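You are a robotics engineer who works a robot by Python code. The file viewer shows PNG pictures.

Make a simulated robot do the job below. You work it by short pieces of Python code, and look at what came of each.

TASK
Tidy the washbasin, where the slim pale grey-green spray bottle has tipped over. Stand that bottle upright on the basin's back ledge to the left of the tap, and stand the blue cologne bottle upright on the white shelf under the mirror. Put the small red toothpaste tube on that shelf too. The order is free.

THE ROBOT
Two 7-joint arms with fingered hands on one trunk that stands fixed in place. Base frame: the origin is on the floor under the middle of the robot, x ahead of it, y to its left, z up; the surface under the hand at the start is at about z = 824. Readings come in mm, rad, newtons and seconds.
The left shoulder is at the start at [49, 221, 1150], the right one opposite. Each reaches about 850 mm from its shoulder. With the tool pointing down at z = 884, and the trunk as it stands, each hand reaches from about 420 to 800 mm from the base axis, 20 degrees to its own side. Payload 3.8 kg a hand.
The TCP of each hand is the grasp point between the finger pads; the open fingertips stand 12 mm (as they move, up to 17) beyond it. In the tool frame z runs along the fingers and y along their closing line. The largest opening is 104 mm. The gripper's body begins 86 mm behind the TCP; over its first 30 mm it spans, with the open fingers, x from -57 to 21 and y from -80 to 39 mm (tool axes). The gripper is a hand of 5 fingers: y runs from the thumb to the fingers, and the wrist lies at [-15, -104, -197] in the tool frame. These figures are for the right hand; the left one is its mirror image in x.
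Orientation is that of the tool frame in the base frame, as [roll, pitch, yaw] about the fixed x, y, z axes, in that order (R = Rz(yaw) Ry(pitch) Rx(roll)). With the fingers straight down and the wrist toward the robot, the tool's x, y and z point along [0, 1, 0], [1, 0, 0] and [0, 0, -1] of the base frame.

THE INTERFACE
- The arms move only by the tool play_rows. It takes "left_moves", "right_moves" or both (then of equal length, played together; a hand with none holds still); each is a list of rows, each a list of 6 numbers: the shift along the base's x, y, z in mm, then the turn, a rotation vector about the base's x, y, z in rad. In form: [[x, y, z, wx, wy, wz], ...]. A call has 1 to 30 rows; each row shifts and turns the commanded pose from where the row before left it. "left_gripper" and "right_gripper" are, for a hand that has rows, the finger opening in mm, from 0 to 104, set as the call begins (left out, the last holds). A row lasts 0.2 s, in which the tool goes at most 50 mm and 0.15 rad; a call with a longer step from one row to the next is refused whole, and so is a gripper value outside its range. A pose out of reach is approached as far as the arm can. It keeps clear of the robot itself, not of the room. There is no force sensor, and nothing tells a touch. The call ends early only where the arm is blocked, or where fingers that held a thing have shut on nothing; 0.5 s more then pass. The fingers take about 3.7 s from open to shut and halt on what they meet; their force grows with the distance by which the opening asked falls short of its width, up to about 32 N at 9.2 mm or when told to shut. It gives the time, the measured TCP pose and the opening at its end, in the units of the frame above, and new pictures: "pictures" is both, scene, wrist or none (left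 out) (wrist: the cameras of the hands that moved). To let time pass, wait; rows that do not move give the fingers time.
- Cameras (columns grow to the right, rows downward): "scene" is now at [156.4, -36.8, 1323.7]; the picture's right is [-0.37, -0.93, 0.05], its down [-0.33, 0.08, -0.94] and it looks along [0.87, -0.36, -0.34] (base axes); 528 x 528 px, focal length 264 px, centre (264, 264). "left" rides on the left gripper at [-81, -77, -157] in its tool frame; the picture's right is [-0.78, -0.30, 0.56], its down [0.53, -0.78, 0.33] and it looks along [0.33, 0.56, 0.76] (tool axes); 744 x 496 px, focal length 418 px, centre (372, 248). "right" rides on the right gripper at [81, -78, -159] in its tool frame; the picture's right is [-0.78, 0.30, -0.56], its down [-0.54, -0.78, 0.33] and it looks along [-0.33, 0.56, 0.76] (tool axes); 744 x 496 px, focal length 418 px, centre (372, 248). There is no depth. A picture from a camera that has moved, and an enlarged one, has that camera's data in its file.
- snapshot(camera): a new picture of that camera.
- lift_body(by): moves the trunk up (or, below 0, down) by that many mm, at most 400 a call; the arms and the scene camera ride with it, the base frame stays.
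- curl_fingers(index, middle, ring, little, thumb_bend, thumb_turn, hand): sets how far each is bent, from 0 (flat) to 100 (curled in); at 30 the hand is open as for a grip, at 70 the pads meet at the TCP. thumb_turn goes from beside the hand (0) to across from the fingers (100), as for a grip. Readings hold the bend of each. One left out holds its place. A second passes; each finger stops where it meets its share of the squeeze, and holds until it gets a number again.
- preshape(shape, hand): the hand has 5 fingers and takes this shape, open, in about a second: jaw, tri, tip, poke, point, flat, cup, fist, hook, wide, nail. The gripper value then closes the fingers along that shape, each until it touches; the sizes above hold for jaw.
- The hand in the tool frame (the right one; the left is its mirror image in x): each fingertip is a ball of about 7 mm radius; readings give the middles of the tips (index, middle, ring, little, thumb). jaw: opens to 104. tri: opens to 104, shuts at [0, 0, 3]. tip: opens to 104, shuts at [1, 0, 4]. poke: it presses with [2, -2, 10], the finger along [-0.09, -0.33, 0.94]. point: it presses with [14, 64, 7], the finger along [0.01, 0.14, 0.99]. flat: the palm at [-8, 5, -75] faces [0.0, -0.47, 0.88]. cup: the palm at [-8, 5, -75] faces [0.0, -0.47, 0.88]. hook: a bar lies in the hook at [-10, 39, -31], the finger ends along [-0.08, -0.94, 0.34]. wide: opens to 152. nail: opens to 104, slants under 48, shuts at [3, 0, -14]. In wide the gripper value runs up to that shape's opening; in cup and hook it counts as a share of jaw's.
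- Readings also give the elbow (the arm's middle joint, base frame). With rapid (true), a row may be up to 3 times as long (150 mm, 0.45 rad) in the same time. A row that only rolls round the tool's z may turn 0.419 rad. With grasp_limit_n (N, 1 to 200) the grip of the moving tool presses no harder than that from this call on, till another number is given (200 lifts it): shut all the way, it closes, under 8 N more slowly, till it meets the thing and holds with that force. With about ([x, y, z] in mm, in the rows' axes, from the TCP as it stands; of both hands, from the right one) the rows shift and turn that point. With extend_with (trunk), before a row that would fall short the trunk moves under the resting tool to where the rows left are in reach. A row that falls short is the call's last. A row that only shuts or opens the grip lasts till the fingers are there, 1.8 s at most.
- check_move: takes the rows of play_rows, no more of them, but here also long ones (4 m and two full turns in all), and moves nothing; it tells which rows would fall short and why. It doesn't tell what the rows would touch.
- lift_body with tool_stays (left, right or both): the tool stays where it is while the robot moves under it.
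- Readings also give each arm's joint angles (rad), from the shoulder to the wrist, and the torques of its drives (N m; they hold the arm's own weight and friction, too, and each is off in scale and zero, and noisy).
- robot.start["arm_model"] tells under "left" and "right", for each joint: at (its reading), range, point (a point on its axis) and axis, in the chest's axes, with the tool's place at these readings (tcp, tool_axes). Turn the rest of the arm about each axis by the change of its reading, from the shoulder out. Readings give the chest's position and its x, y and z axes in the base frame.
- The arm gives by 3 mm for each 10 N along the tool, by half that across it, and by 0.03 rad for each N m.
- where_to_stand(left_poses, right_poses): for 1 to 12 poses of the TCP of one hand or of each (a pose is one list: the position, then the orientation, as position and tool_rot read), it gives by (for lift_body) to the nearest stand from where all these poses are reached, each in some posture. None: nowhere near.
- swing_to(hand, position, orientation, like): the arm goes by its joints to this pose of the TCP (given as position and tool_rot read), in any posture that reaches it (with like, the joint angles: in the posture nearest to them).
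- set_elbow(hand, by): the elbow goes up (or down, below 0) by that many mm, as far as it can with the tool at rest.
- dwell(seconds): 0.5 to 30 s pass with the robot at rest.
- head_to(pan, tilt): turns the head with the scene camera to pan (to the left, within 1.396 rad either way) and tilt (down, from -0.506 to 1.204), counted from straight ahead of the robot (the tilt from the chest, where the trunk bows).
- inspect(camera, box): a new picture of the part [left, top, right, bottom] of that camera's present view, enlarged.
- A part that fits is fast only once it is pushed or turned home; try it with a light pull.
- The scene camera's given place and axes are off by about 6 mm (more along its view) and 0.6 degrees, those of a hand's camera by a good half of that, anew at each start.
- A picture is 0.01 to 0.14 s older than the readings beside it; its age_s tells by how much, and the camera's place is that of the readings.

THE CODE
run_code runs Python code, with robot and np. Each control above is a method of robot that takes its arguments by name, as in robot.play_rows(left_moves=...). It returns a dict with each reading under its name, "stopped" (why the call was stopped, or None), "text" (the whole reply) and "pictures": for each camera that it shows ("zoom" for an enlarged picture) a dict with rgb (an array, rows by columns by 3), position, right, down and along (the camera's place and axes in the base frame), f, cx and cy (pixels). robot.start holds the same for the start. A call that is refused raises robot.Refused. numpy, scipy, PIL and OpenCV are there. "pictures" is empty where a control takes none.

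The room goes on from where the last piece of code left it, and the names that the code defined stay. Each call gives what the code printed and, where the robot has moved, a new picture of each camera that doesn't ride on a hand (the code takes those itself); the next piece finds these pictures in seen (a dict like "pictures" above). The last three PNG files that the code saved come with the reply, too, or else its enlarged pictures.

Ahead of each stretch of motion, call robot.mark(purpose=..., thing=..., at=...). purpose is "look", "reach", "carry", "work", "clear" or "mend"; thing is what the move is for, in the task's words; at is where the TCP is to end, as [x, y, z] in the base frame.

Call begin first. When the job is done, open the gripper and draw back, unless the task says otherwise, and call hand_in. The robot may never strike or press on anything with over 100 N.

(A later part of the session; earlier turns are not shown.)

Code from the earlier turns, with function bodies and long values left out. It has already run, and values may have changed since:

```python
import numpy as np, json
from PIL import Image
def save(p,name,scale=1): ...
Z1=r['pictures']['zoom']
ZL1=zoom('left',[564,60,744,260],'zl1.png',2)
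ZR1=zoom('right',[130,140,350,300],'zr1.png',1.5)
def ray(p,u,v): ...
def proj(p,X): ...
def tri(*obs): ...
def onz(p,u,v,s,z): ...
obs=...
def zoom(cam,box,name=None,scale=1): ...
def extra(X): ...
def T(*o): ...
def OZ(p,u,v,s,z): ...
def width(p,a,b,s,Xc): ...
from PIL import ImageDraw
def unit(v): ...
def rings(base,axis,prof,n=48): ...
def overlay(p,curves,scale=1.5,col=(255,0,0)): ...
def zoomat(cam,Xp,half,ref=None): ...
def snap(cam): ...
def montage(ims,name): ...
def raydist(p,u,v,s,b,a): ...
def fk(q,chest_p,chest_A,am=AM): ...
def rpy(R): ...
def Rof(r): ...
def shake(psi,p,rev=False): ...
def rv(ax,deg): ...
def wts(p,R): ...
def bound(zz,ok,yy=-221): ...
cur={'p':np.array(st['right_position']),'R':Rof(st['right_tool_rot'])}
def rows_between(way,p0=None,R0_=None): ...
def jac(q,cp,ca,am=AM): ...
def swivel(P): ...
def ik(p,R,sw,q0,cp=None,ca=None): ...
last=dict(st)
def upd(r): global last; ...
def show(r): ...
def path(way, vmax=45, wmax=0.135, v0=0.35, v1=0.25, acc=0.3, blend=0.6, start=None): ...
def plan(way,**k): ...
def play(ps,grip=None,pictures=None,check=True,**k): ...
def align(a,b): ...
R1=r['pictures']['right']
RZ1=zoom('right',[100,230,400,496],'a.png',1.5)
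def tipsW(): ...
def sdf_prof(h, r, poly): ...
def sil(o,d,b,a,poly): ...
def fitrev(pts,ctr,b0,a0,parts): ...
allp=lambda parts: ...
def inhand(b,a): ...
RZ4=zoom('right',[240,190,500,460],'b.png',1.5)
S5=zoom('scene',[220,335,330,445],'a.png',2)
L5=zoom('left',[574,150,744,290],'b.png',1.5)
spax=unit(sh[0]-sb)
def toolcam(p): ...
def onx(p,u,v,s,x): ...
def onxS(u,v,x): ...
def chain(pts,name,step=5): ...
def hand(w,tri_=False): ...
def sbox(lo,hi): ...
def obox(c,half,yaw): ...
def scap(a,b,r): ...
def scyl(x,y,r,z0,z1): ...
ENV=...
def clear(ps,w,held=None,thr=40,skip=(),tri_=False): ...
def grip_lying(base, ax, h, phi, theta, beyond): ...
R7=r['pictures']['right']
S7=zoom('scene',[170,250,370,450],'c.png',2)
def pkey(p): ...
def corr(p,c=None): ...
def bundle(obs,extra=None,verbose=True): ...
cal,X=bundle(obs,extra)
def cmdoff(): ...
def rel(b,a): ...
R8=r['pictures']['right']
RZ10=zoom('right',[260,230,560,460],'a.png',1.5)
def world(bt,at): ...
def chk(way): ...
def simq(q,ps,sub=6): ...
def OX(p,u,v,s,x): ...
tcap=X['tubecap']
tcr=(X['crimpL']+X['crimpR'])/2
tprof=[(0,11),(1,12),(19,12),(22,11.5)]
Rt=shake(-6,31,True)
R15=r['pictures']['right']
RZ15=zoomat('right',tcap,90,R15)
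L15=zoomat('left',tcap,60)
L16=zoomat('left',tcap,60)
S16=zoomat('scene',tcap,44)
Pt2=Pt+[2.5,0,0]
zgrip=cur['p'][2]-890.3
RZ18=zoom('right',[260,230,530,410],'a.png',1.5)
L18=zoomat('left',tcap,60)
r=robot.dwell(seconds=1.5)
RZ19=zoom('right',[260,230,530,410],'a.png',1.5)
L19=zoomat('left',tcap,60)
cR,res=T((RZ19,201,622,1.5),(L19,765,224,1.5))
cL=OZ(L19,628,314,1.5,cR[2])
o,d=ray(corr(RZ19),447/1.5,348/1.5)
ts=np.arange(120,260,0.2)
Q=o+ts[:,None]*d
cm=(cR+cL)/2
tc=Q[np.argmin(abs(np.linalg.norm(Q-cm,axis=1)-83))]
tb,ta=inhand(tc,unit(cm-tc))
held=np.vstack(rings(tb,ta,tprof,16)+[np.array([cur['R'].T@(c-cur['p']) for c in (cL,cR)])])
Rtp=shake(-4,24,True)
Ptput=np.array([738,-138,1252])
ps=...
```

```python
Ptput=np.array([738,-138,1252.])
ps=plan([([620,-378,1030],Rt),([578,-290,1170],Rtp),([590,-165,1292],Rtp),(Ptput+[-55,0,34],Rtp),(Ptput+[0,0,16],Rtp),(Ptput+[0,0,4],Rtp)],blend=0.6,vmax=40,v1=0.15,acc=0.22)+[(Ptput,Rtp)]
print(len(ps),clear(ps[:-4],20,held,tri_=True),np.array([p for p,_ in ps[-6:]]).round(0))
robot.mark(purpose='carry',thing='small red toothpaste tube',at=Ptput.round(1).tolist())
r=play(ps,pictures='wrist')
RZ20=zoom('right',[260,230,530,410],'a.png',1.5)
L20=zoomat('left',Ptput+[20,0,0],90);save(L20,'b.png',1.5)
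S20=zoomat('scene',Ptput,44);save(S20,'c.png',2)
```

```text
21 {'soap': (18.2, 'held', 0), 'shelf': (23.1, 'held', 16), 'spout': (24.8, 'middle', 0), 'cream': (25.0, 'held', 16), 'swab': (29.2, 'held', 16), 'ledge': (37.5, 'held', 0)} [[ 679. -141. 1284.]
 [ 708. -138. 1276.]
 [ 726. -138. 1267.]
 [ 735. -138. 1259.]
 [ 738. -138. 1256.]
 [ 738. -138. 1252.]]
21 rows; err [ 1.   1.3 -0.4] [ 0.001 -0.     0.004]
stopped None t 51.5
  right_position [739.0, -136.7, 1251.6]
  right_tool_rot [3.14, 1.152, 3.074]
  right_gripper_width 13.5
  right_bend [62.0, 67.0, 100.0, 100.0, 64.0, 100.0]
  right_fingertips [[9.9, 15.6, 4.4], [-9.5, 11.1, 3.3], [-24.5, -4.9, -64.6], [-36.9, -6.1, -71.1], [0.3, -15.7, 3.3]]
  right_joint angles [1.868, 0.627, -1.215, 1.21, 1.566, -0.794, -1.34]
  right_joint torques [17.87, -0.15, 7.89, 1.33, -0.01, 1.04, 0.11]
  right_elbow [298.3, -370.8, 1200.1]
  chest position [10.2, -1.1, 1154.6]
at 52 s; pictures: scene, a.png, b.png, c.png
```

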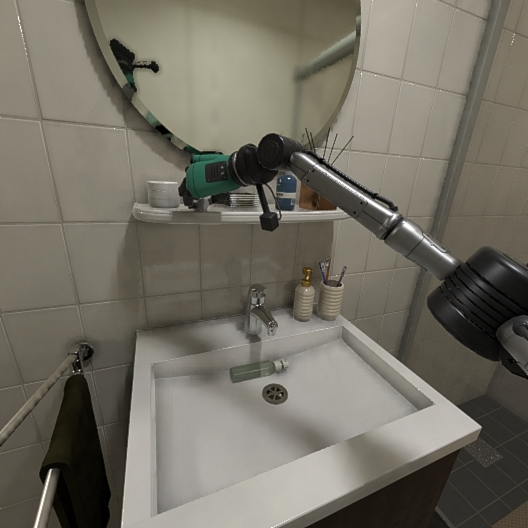

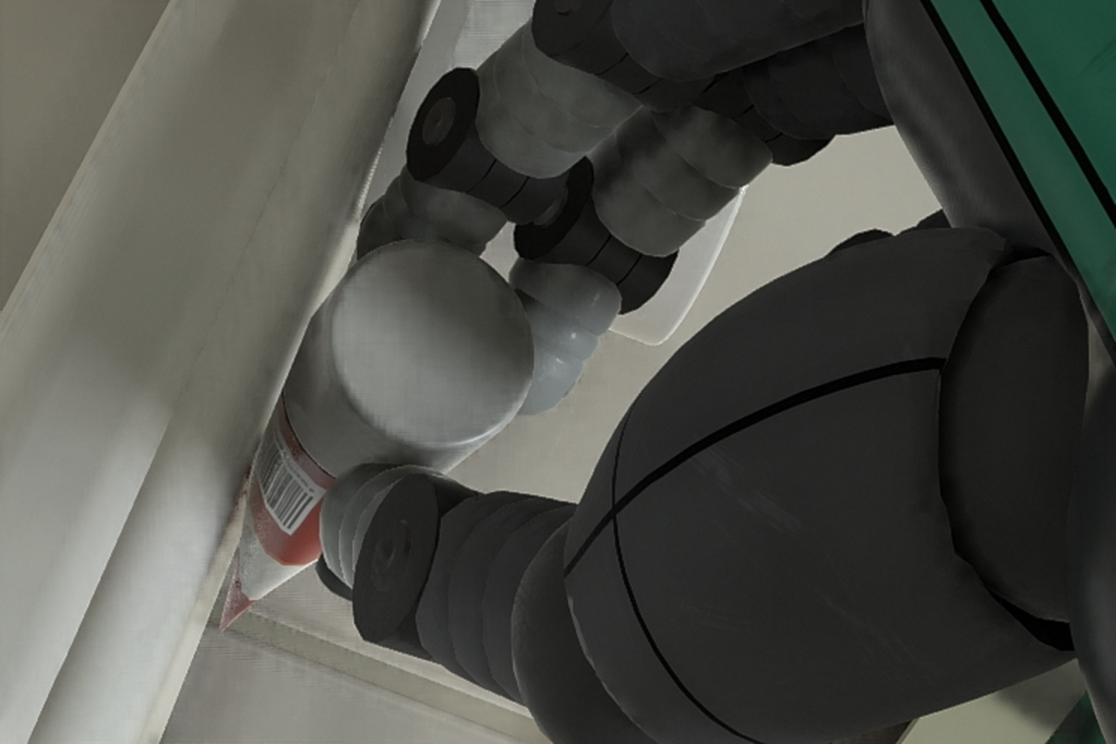

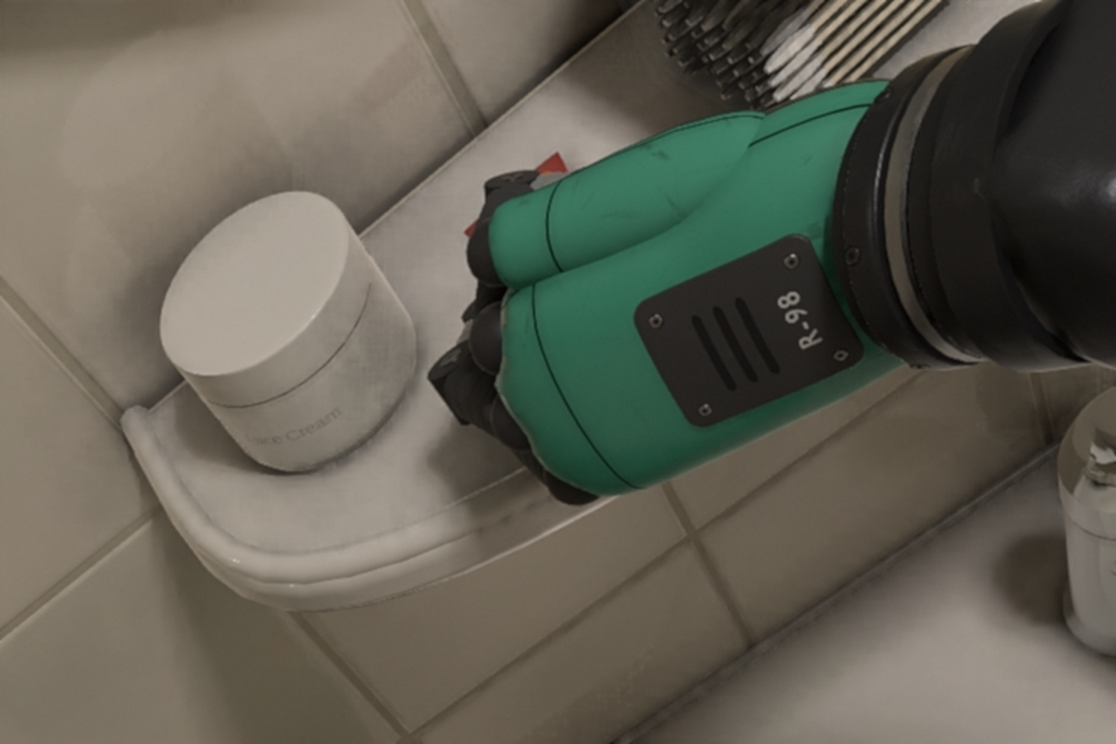

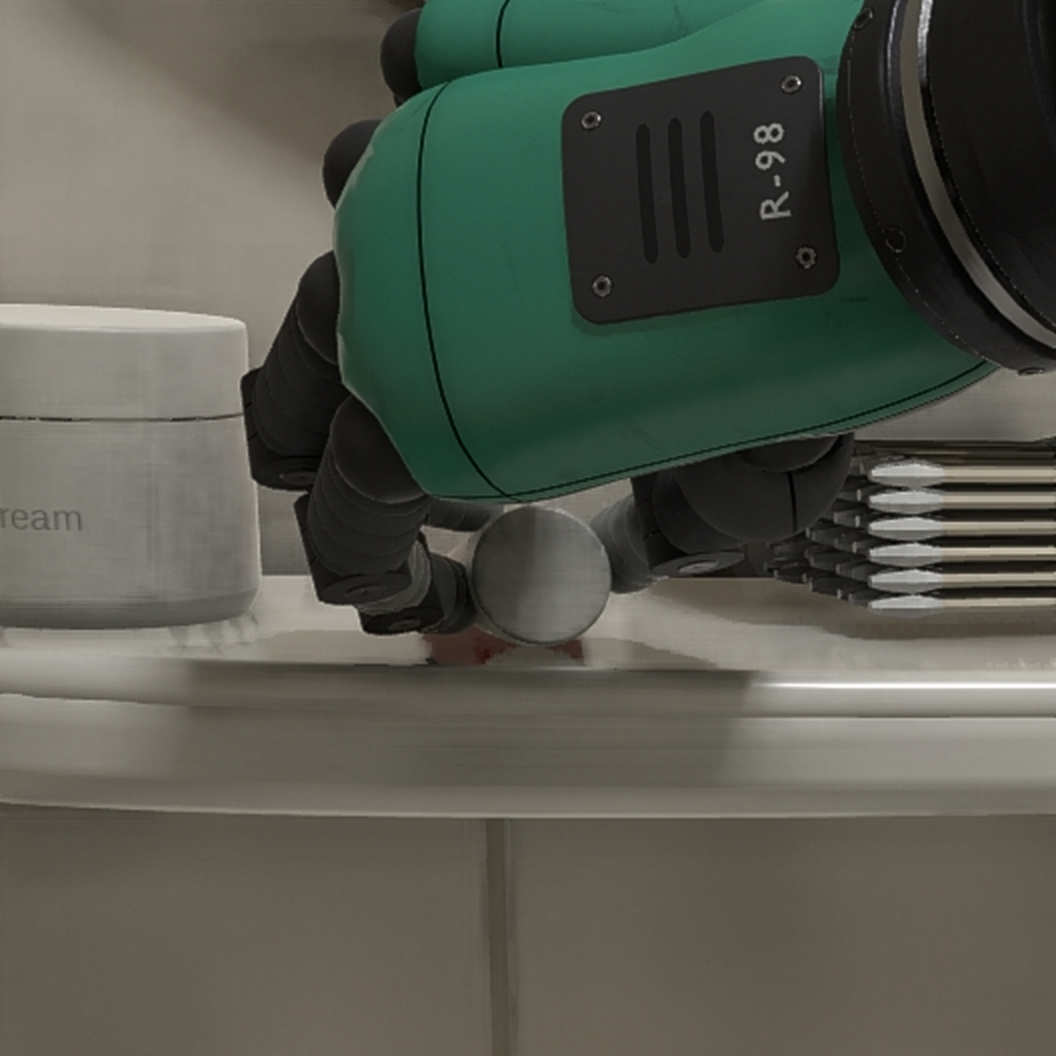

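```python
Pb=Ptput+[-115,-5,30]
robot.mark(purpose='clear',thing='small red toothpaste tube',at=Pb.round(1).tolist())
r=play([(Ptput,Rtp)],grip=40)
ps=plan([(Ptput+[-30,0,22],Rtp),(Pb,Rtp)],vmax=35,v0=0.3,v1=0.4)
r=play(ps)
L21=zoomat('left',Ptput+[20,0,0],90);save(L21,'b.png',1.5)
obs['hole']+=[(R8,375,214,1.5),(R15,297,203,1.5)];obs['dip'].append((R8,49,615,1.5));obs['lever'].append((R15,972,293,1.5));obs['tubecap'].append((RZ15,562,362,1.5));obs['inFR'].append((R8,1022,184,1.5))
cal,X=bundle(obs,extra,False)
for k in ('hole','dip','drain','lever','tubecap','inBL','inBR','inFR','crimpL','difBot'): print(k,X[k])
spparts={'body':[(0,16.3),(1.5,17.2),(101,17.2),(113,11.6)],'collar':[(113,11.8),(130,11.8),(131.5,10.5)],'cap':[(137,10),(151.5,10),(152.5,9)]}
spbase,spax=fitrev([(R8,1.5,'body',[(107,677),(55,655),(123,660),(240,505),(349,362),(240,286),(120,420),(20,535)]),(R8,1.5,'cap',[(362,201),(402,238),(390,214)]),
 (S5,2,'body',[(91,350),(105,440),(130,465),(300,429),(480,391),(110,311),(300,273),(450,244)]),(S5,2,'cap',[(660,285),(635,242),(630,326)]),
 (L5,1.5,'body',[(395,372),(421,423),(460,459),(620,377),(775,290),(700,195),(550,281)]),(R7,1.5,'body',[(112,670),(55,643),(200,552),(300,424),(212,365),(100,497)])],
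 [],[660,-185,841],spax,spparts)
print(spbase+152.5*spax)
print('foot of back wall',[OZ(R15,u,v,1.5,z) for u,v,z in [(290,235,821),(160,470,826)]],[OZ(R8,u,v,1.5,z) for u,v,z in [(20,495,823),(160,350,821),(300,195,821)]],[OX(S5,u,v,2,702) for u,v in [(10,351),(90,341),(520,247),(700,198)]])
cv=rings(spbase,spax,allp(spparts));overlay(R8,cv,1.5).save('a.png');overlay(R15,cv,1.5).save('c.png')
```

```text
1 rows; err [ 1.   1.3 -0.4] [ 0.001 -0.     0.004]
stopped None t 53.3
  right_position [739.0, -136.7, 1251.6]
  right_tool_rot [3.14, 1.152, 3.074]
  right_gripper_width 41.6
  right_bend [54.0, 55.0, 95.0, 97.0, 53.0, 100.0]
  right_fingertips [[8.5, 27.6, 3.9], [-9.2, 26.4, 1.9], [-25.2, -6.9, -57.0], [-36.1, -8.1, -63.0], [-0.1, -27.8, 3.2]]
  right_joint angles [1.868, 0.627, -1.215, 1.21, 1.567, -0.794, -1.34]
  right_joint torques [18.16, -0.55, 8.2, 0.98, 0.04, 1.03, 0.1]
  right_elbow [298.3, -370.8, 1200.1]
  chest position [10.2, -1.0, 1154.5]
6 rows; err [-2.7 -0.7  0.4] [ 0.002 -0.004  0.   ]
stopped None t 54.9
  right_position [620.3, -143.7, 1282.4]
  right_tool_rot [3.137, 1.156, 3.068]
  right_gripper_width 41.6
  right_bend [54.0, 55.0, 95.0, 96.0, 53.0, 100.0]
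  right_fingertips [[8.5, 27.6, 3.9], [-9.2, 26.4, 1.9], [-25.0, -6.9, -55.3], [-36.3, -7.9, -61.5], [-0.1, -27.8, 3.2]]
  right_joint angles [1.932, 0.915, -1.189, 1.716, 1.48, -0.894, -1.005]
  right_joint torques [13.88, -1.44, 8.76, -1.4, -0.19, 0.89, 0.04]
  right_elbow [242.9, -436.4, 1205.8]
  chest position [10.3, 0.1, 1155.8]
hole [ 660.458 -332.647  845.564]
dip [ 659.85  -190.476  841.706]
drain [ 594.888 -274.754  819.659]
lever [ 685.374 -275.035 1046.15 ]
tubecap [ 754.679 -370.905  905.713]
inBL [703.128  -6.64  889.607]
inBR [ 701.618 -542.279  890.295]
inFR [ 399.605 -542.069  889.16 ]
crimpL [ 837.154 -353.654  892.507]
difBot [ 709.934 -409.096 1235.018]
base [ 659.111 -183.986  841.889] axis [ 0.001 -0.999 -0.033] res [ 0.2 -0.4  0.3  1.   2.1  1.9  0.4 -1.   0.7 -0.4 -0.3  0.1  0.   1.   1.6  2.3  1.5  1.4  1.1  1.5 -0.1  1.9  2.1  1.6  1.   1.2  0.8  1.7  1.5 -0.3 -1.5
 -0.2  2.1  2.4  1.4]
[ 659.297 -336.4    836.788]
foot of back wall [array([ 700.2, -317.6,  821. ]), array([ 704.9, -405. ,  826. ])] [array([ 690.1, -211.2,  823. ]), array([ 690.8, -263.3,  821. ]), array([ 693.2, -342.1,  821. ])] [array([ 702. , -168.6,  822.4]), array([ 702. , -190.8,  819.5]), array([ 702. , -320.3,  817.3]), array([ 702. , -379.6,  819.9])]
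at 55 s; pictures: scene, b.png, a.png, c.png
```

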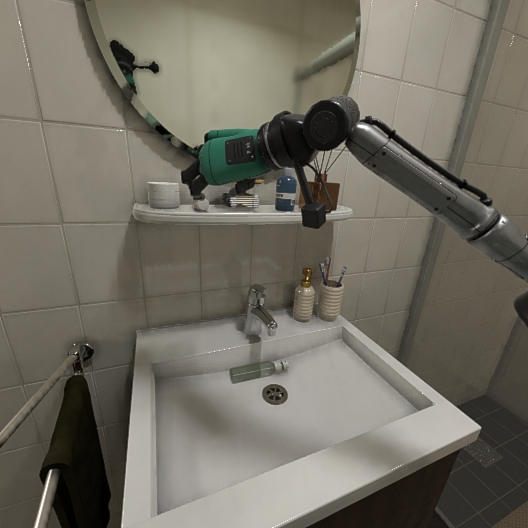

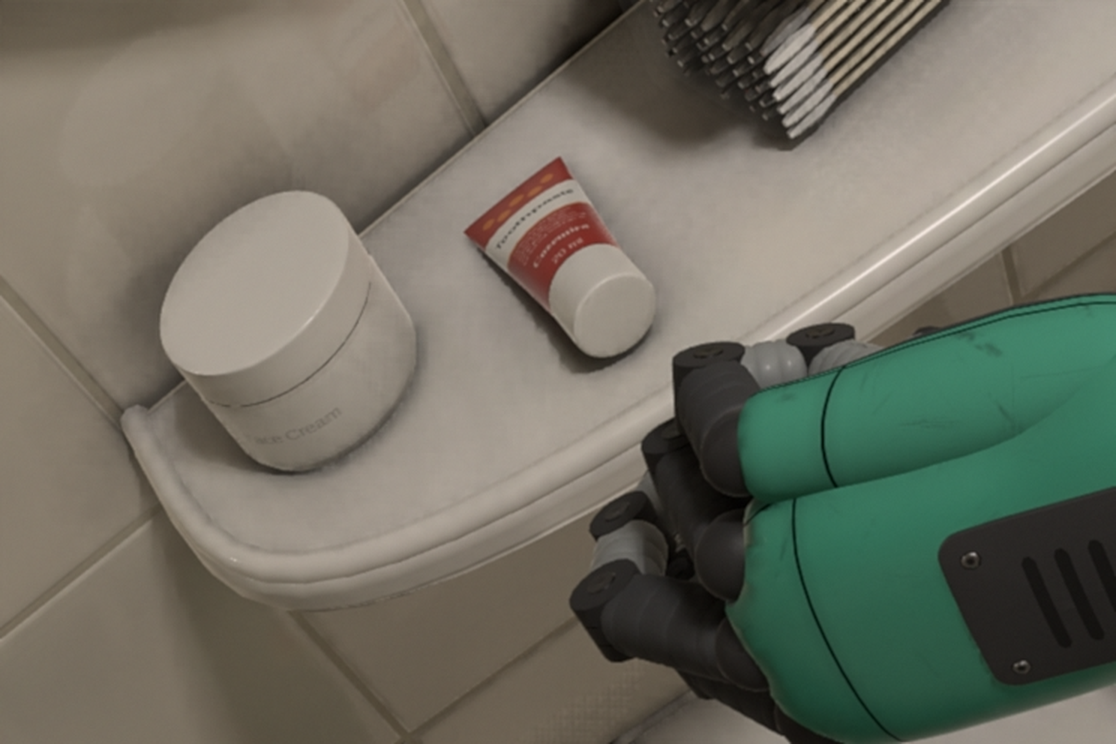

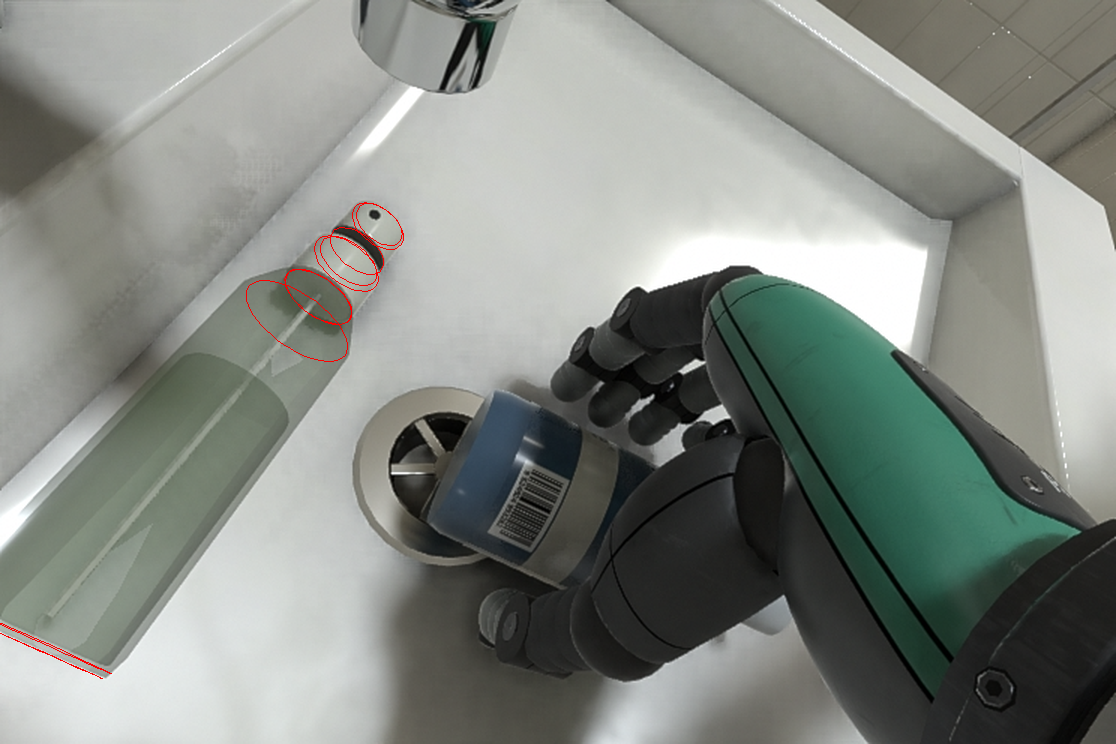

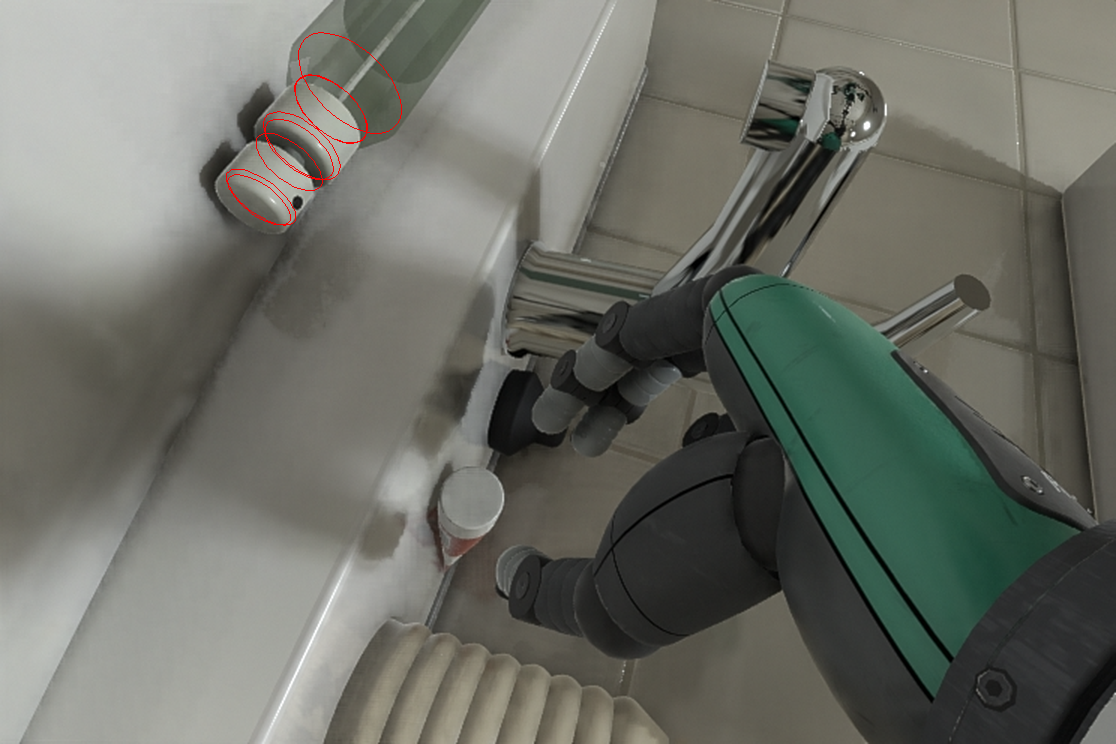

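```python
def lineplane(p,a,b,s,yy):
    q=corr(p);o,d1=ray(q,a[0]/s,a[1]/s);o,d2=ray(q,b[0]/s,b[1]/s);n=np.cross(d1,d2)
    return lambda z:o[0]-(n[1]*(yy-o[1])+n[2]*(z-o[2]))/n[0]
for nm,f in {'ZR1':lineplane(ZR1,(270,346),(540,501),1.5,-310),'R8':lineplane(R8,(160,350),(300,195),1.5,-310),'S5':lineplane(S5,(520,247),(700,198),2,-310),'RZ1':lineplane(RZ1,(645,490),(505,705),1.5,-310),'R15':lineplane(R15,(290,235),(200,390),1.5,-310),'ZL1':lineplane(ZL1,(1000,660),(1100,604),2,-310)}.items():
    print(nm,[round(f(z),1) for z in (818,822,826,830,834)])
print('top edge highlight')
for nm,f in {'ZR1':lineplane(ZR1,(495,361),(640,450),1.5,-310),'RZ1':lineplane(RZ1,(320,520),(520,290),1.5,-310),'S5':lineplane(S5,(0,143),(700,8),2,-310),'R15':lineplane(R15,(270,715),(500,235),1.5,-310)}.items():
    print(nm,[round(f(z),1) for z in (884,887,890)])
save(R8,'a.png',1.5);save(R7,'b.png',1.5)
Image.fromarray(R1['rgb']).crop((300,120,480,260)).resize((1080,840),Image.LANCZOS).save('c.png')
```

```text
ZR1 [np.float64(697.5), np.float64(695.5), np.float64(693.6), np.float64(691.6), np.float64(689.7)]
R8 [np.float64(693.4), np.float64(691.8), np.float64(690.2), np.float64(688.7), np.float64(687.1)]
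S5 [np.float64(700.8), np.float64(696.5), np.float64(692.3), np.float64(688.1), np.float64(683.9)]
RZ1 [np.float64(698.9), np.float64(695.8), np.float64(692.6), np.float64(689.5), np.float64(686.3)]
R15 [np.float64(703.9), np.float64(697.9), np.float64(691.9), np.float64(686.0), np.float64(680.0)]
ZL1 [np.float64(696.1), np.float64(694.4), np.float64(692.6), np.float64(690.9), np.float64(689.1)]
top edge highlight
ZR1 [np.float64(707.6), np.float64(706.0), np.float64(704.3)]
RZ1 [np.float64(711.6), np.float64(708.1), np.float64(704.7)]
S5 [np.float64(708.8), np.float64(705.0), np.float64(701.2)]
R15 [np.float64(717.4), np.float64(708.2), np.float64(699.1)]
at 55 s; pictures: a.png, b.png, c.png
```

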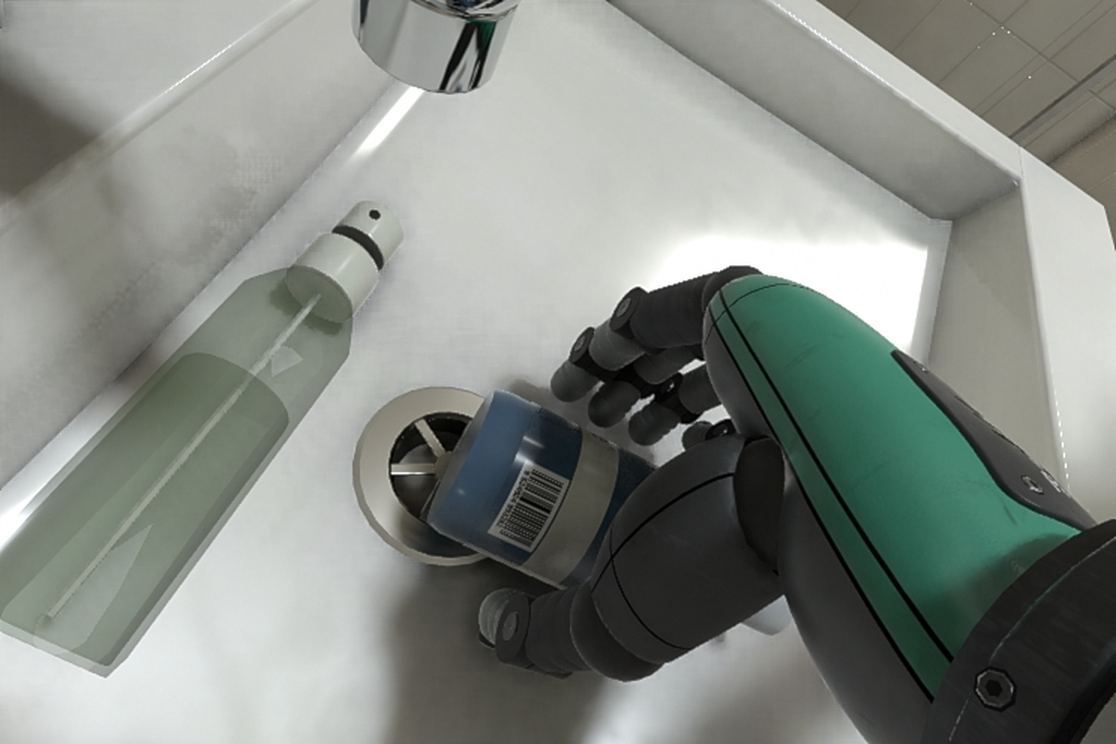

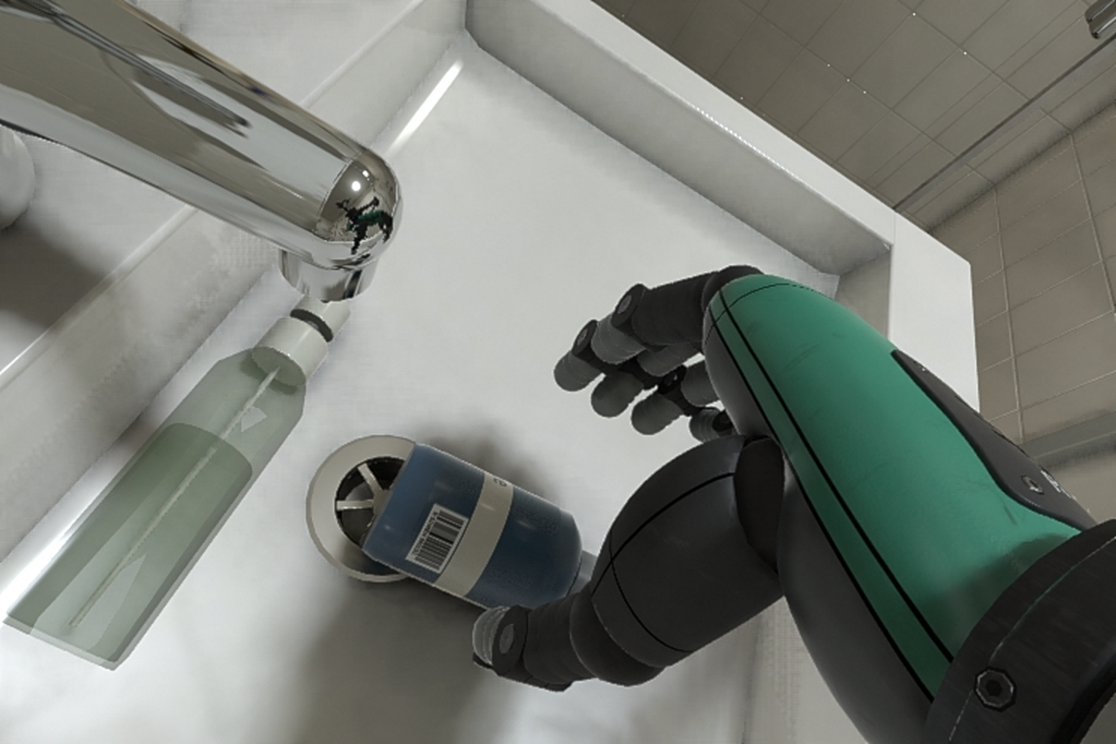

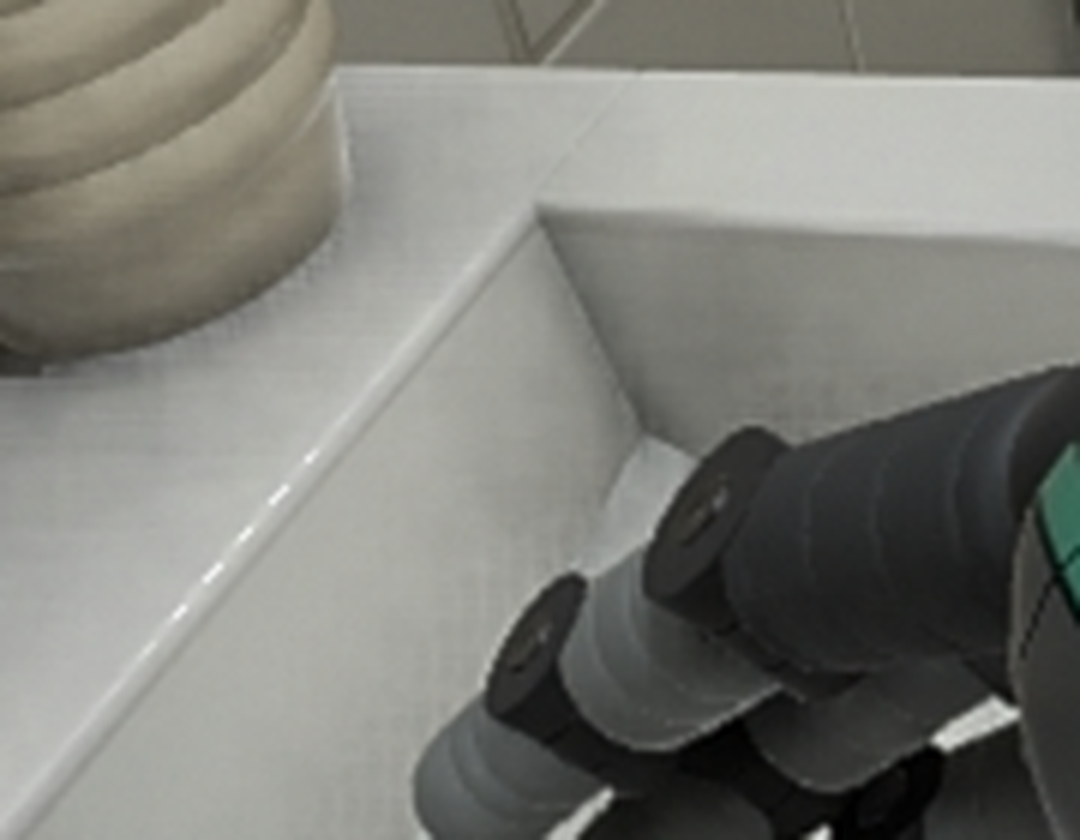

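```python
p20=np.array([739.0,-136.7,1251.6]);R20=Rof([3.14,1.152,3.074])
p16=np.array([764.9,-370.3,908.8]);R16_=Rof([3.14,1.031,3.034]);p15=np.array([716.1,-371.6,936.2])
def TT(p,R,*o):
    x,r=T(*o);return (R.T@(x-p)).round(1),r
for a,b in [((657,321),(591,119)),((705,410),(602,286)),((791,262),(791,84)),((841,356),(807,257))]: print('screw',TT(p20,R20,(L20,*a,1.5),(S20,*b,2)))
print('green tip',TT(p16,R16_,(L16,711,437,1.5),(S16,483,412,2)))
print('mid MCP',TT(p16,R16_,(L16,715,474,1.5),(S16,478,470,2)),'ring MCP',TT(p16,R16_,(L16,718,392,1.5),(S16,498,378,2)),'little MCP',TT(p16,R16_,(L16,748,308,1.5),(S16,530,293,2)),'idx MCP',TT(p16,R16_,(L16,765,535,1.5),(S16,515,566,2)))
def onxp(p,P,R,u,v,s,x):
    o,d=ray(corr(p),u/s,v/s);o=R.T@(o-P);d=R.T@d;return (o+d*(x-o[0])/d[0]).round(1)
print('mid PIP',onxp(L15,p15,R16_,688,497,1.5,-18.5),'DIP',onxp(L15,p15,R16_,682,445,1.5,-17.5),'edges',onxp(L15,p15,R16_,648,512,1.5,-18.5),onxp(L15,p15,R16_,645,462,1.5,-17.5))
print('mid DIP (bend 67)',onx(RZ18,550,207,1.5,-1),'ring DIP(55)',onx(RZ10,652,147,1.5,-19),'ring DIP(56)',onx(RZ4,745,240,1.5,-19))
print('S20 mid PIP',onxp(S20,p20,R20,292,476,2,0.5),'idx PIP',onxp(S20,p20,R20,362,586,2,19),'idx DIP',onxp(S20,p20,R20,407,622,2,18),'thumb IP',onxp(S20,p20,R20,697,567,2,10),onx(RZ20,395,555,1.5,10))
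print('thumb IP tri',TT(p20,R20,(S20,697,567,2),(RZ20,395,555,1.5)),'idx DIP',TT(p20,R20,(S20,407,622,2),(RZ20,437,122,1.5)),'idx PIP',TT(p20,R20,(S20,362,586,2),(RZ20,568,5,1.5)))
```

```text
screw (array([ -25.3,   -0.2, -116.5]), [0.5, 0.5])
screw (array([  -1. ,   -0.3, -116.4]), [0.5, 0.5])
screw (array([ -25.3,  -26.4, -131.9]), [0.6, 0.6])
screw (array([  -0.6,  -27.1, -131. ]), [0.6, 0.6])
green tip (array([-22.5,  34.3, -81.3]), [0.8, 0.8])
mid MCP (array([-10. ,  34.6, -75.6]), [0.5, 0.5]) ring MCP (array([-29.7,  28.3, -76.3]), [0.9, 0.9]) little MCP (array([-47.7,  19.5, -80.3]), [0.3, 0.3]) idx MCP (array([ 11.8,  28.9, -75.8]), [1.0, 1.0])
mid PIP [-18.5  53.1 -36.3] DIP [-17.5  42.6 -10.2] edges [-18.5  60.8 -33.8] [-17.5  50.4  -9. ]
mid DIP (bend 67) [-1.  25.7 -6.8] ring DIP(55) [-19.  36. -18.] ring DIP(56) [-19.   35.2 -17.4]
S20 mid PIP [  0.5  40.6 -33.4] idx PIP [ 19.   30.7 -34.6] idx DIP [ 18.   22.4 -10.2] thumb IP [ 10.  -26.6 -18.2] [ 10.  -26.  -19.3]
thumb IP tri (array([  9.6, -26.8, -17.9]), [0.3, 0.3]) idx DIP (array([ 18.3,  22.5, -10.6]), [0.2, 0.2]) idx PIP (array([ 18. ,  30.6, -31.2]), [0.1, 0.1])
at 55 s; pictures: none, as the robot has not moved
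```

```python
def disc(c,r,hl,name):
    return [(np.array([c[0]+s*(hl-1),c[1]+(r-1)*np.cos(a),c[2]+(r-1)*np.sin(a)]),1,name) for s in (-1,1) for a in np.linspace(0,2*np.pi,12,endpoint=False)]
def hand(w,tri_=False):
    t=w/2+7;e=t-26;S=[]
    F={'index':[(6,t,3.7),(7,32.4+.66*e,-15),(8.5,38+.33*e,-37),(11,27,-76)],'middle':[(-11,t,4),(-10.5,42.3+.7*e,-10),(-10,53+.4*e,-36),(-10,32,-75)]}
    if tri_: F.update(ring=[(-25,-7,-56),(-26,-6,-38),(-28,20,-35),(-29.5,26,-76)],little=[(-36,-8,-62),(-39,-6,-45),(-43,14,-43),(-47,18,-80)])
    else: F.update(ring=[(-27.5,t,0),(-28,35.5+.7*e,-17),(-28.5,43+.35*e,-40),(-29.5,26,-76)],little=[(-42,t,-12),(-43,32+.6*e,-26),(-45,34+.25*e,-45),(-47,18,-80)])
    for k,v in F.items():
        S+=chain(list(zip(v,(7.3,7.8,8.6,10))),k,3)+disc(v[1],8.3,8.3,k+'DIP')+disc(v[2],9,9.2,k+'PIP')
    for x0,x1 in ((10,2),(-4,-8),(-18,-18),(-32,-28),(-45,-34)):
        S+=chain([((x0,24-(x0<-40)*10,-82),12),((x0,11-(x0<-40)*8,-94),12),((x0,-6,-106+(x0<-40)*6),12),(((x0+x1)/2,-33,-121),12),((x1,-48,-130),12)],'back')
        S+=chain([((x0,10,-82),12),(((x0+x1)/2,-35,-100),14),((x1,-58,-112),12)],'palm')
    ip=(0,-34.3-.66*e,-20.5)
    S+=chain([((0,-t-0.5,2.5),8),(ip,10),((2,-42-.2*e,-50),14),((3,-42,-90),19)],'thumb',3)+disc(ip,10,10,'thumbIP')
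    S+=chain([((-15,-66,-146),36),((-15,-85,-170),38),((-15,-104,-197),56)],'wrist')
    S+=chain([((20,-68,-150),9),((85,-85,-168),9)],'stalk')+[(np.array([85,-85,-168.]),26,'cam')]
    return np.array([s[0] for s in S]),np.array([s[1] for s in S]),[s[2] for s in S]
def drawhand(p,P,R,w,scale,tri_=False):
    C,r,nm=hand(w,tri_);q=corr(p);W=C@R.T+P;uv=proj(q,W)*scale;rr=r*q['f']/((W-q['position'])@q['along'])*scale
    im=overlay(p,[],scale);m=Image.new('L',im.size);d=ImageDraw.Draw(m)
    for (u,v),a in zip(uv,rr): d.ellipse([u-a,v-a,u+a,v+a],fill=255)
    import cv2;A=np.array(im);cs,_=cv2.findContours(np.array(m),cv2.RETR_LIST,cv2.CHAIN_APPROX_NONE);cv2.drawContours(A,cs,-1,(255,0,0),1);return Image.fromarray(A)
drawhand(S7,np.array([553.7,-271.8,913.9]),Rof([3.137,-0.194,0.041]),76,2).save('a.png');drawhand(L15,p15,R16_,38,1.5,True).save('b.png')
spparts={'body':[(0,17.2),(2,18.6),(102,18.6),(114,11.8)],'collar':[(114,12),(131,12),(132.5,10.5)],'cap':[(138,10.2),(152.5,10.2),(153.5,9)]}
spbase=np.array([659.3,-184.2,841.9]);spax=unit([0,-1,-0.034])
nw=unit([-1,0,0.14])
def ledge(P):
    a=(P-[692.5,0,826])@nw;b=P[:,2]-890;return np.where((a>0)&(b>0),np.hypot(P[:,0]-701.5,b),np.maximum(a,b))
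ENV['ledge']=ledge;ENV['spray']=scap(spbase+10*spax,spbase+98*spax,18.6)
ENV['floor']=lambda P:P[:,2]-(819.7+np.minimum(4.5e-4*(P[:,1]+275)**2,35)+np.clip(P[:,0]-660,0,40)**2*0.005)
print('spout',T((ZL1,1155,535,2),(ZR1,428,375,1.5),(Z1,440,465,2),(R15,845,108,1.5)),T((ZL1,1150,572,2),(ZR1,412,398,1.5),(Z1,432,523,2),(R15,755,102,1.5)),width(S16,(338,600),(454,600),2,[635,-275,980]))
ENV['spout']=scap([635,-275,981],[733,-275,970],16.5);ENV['aer']=scyl(636,-275,13,957,982)
for phi in (20,25,30,35):
  for h in (70,78,86):
    for th in (17,22):
        P,R=grip_lying(spbase+[-5,0,0],spax,h,phi,th,4.5)
        assert R[2,1]>0
        ap=[(P+k*unit([0.1,-0.6,1]),R) for k in range(0,60,5)]
        print(phi,h,th,P.round(1),{k:v for k,v in clear(ap,46,thr=25).items() if k!='spray'})
```

```text
spout (array([ 634.9, -274.5,  982. ]), [1.0, 0.8, 0.3, 1.3]) (array([ 637.3, -274.7,  958.3]), [0.5, 0.3, 0.7, 0.7]) 22.5
20 70 17 [ 653.  -254.3  843.8] {'aer': (-6.6, 'back', 5), 'ledge': (-6.2, 'middleDIP', 0), 'spout': (-1.3, 'back', 9), 'floor': (4.8, 'thumb', 0), 'tap': (22.7, 'middlePIP', 10)}
20 70 22 [ 652.6 -254.3  843.7] {'aer': (-5.9, 'back', 6), 'ledge': (-3.7, 'middleDIP', 0), 'spout': (-0.7, 'back', 9), 'floor': (2.2, 'thumb', 0)}
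20 78 17 [ 653.  -262.3  843.6] {'ledge': (-6.2, 'middleDIP', 0), 'aer': (0.2, 'back', 4), 'floor': (4.6, 'thumb', 0), 'spout': (5.6, 'back', 8)}
20 78 22 [ 652.6 -262.3  843.4] {'ledge': (-3.8, 'middleDIP', 0), 'aer': (0.8, 'back', 5), 'floor': (2.1, 'thumb', 0), 'spout': (6.3, 'back', 8)}
20 86 17 [ 653.  -270.3  843.3] {'ledge': (-6.2, 'middleDIP', 0), 'floor': (4.4, 'thumb', 0), 'aer': (7.2, 'back', 3), 'spout': (12.7, 'back', 7)}
20 86 22 [ 652.6 -270.3  843.1] {'ledge': (-3.8, 'middleDIP', 0), 'floor': (1.9, 'thumb', 0), 'aer': (7.7, 'back', 4), 'spout': (13.4, 'back', 7)}
25 70 17 [ 653.  -254.3  843.8] {'ledge': (-6.8, 'middleDIP', 0), 'aer': (1.4, 'back', 4), 'floor': (4.9, 'thumb', 0), 'spout': (5.6, 'back', 8), 'tap': (23.5, 'middlePIP', 9)}
25 70 22 [ 652.6 -254.3  843.7] {'ledge': (-4.6, 'middleDIP', 0), 'aer': (1.4, 'back', 5), 'floor': (2.3, 'thumb', 0), 'spout': (6.3, 'back', 9)}
25 78 17 [ 653.  -262.3  843.6] {'ledge': (-6.9, 'middleDIP', 0), 'floor': (4.7, 'thumb', 0), 'aer': (8.3, 'back', 4), 'spout': (12.6, 'back', 8)}
25 78 22 [ 652.6 -262.3  843.4] {'ledge': (-4.6, 'middleDIP', 0), 'floor': (2.1, 'thumb', 0), 'aer': (8.3, 'back', 5), 'spout': (13.2, 'back', 8)}
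25 86 17 [ 653.  -270.3  843.3] {'ledge': (-6.9, 'middleDIP', 0), 'floor': (4.5, 'thumb', 0), 'aer': (15.2, 'back', 3), 'spout': (19.6, 'back', 7)}
25 86 22 [ 652.6 -270.3  843.1] {'ledge': (-4.6, 'middleDIP', 0), 'floor': (1.9, 'thumb', 0), 'aer': (15.1, 'back', 4), 'spout': (20.2, 'back', 7)}
30 70 17 [ 653.  -254.3  843.8] {'ledge': (-7.5, 'middleDIP', 0), 'floor': (5.0, 'thumb', 0), 'aer': (9.4, 'back', 4), 'spout': (12.5, 'index', 11), 'tap': (24.2, 'middlePIP', 8)}
30 70 22 [ 652.6 -254.3  843.7] {'ledge': (-5.4, 'middleDIP', 0), 'floor': (2.4, 'thumb', 0), 'aer': (8.9, 'back', 5), 'spout': (12.5, 'index', 11)}
30 78 17 [ 653.  -262.3  843.6] {'ledge': (-7.6, 'middleDIP', 0), 'floor': (4.8, 'thumb', 0), 'aer': (16.4, 'back', 3), 'spout': (19.4, 'index', 11)}
30 78 22 [ 652.6 -262.3  843.4] {'ledge': (-5.4, 'middleDIP', 0), 'floor': (2.2, 'thumb', 0), 'aer': (15.8, 'back', 5), 'spout': (18.4, 'indexPIP', 11)}
30 86 17 [ 653.  -270.3  843.3] {'ledge': (-7.6, 'middleDIP', 0), 'floor': (4.6, 'thumb', 0), 'aer': (23.2, 'back', 3)}
30 86 22 [ 652.6 -270.3  843.1] {'ledge': (-5.5, 'middleDIP', 0), 'floor': (2.0, 'thumb', 0), 'aer': (22.6, 'back', 4), 'spout': (24.3, 'indexPIP', 11)}
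35 70 17 [ 653.  -254.3  843.8] {'ledge': (-8.7, 'middlePIP', 0), 'floor': (5.1, 'thumb', 0), 'aer': (16.8, 'palm', 6), 'spout': (17.7, 'index', 11), 'tap': (24.8, 'middlePIP', 7)}
35 70 22 [ 652.6 -254.3  843.7] {'ledge': (-6.2, 'middleDIP', 0), 'floor': (2.5, 'thumb', 0), 'spout': (16.2, 'indexPIP', 11), 'aer': (16.4, 'back', 5)}
35 78 17 [ 653.  -262.3  843.6] {'ledge': (-8.7, 'middlePIP', 0), 'floor': (4.9, 'thumb', 0), 'spout': (22.8, 'indexPIP', 11), 'aer': (23.7, 'palm', 5)}
35 78 22 [ 652.6 -262.3  843.4] {'ledge': (-6.2, 'middleDIP', 0), 'floor': (2.4, 'thumb', 0), 'spout': (21.5, 'indexPIP', 11), 'aer': (23.1, 'back', 5)}
35 86 17 [ 653.  -270.3  843.3] {'ledge': (-8.7, 'middlePIP', 0), 'floor': (4.7, 'thumb', 0)}
35 86 22 [ 652.6 -270.3  843.1] {'ledge': (-6.3, 'middleDIP', 0), 'floor': (2.2, 'thumb', 0)}
at 55 s; pictures: a.png, b.png
```

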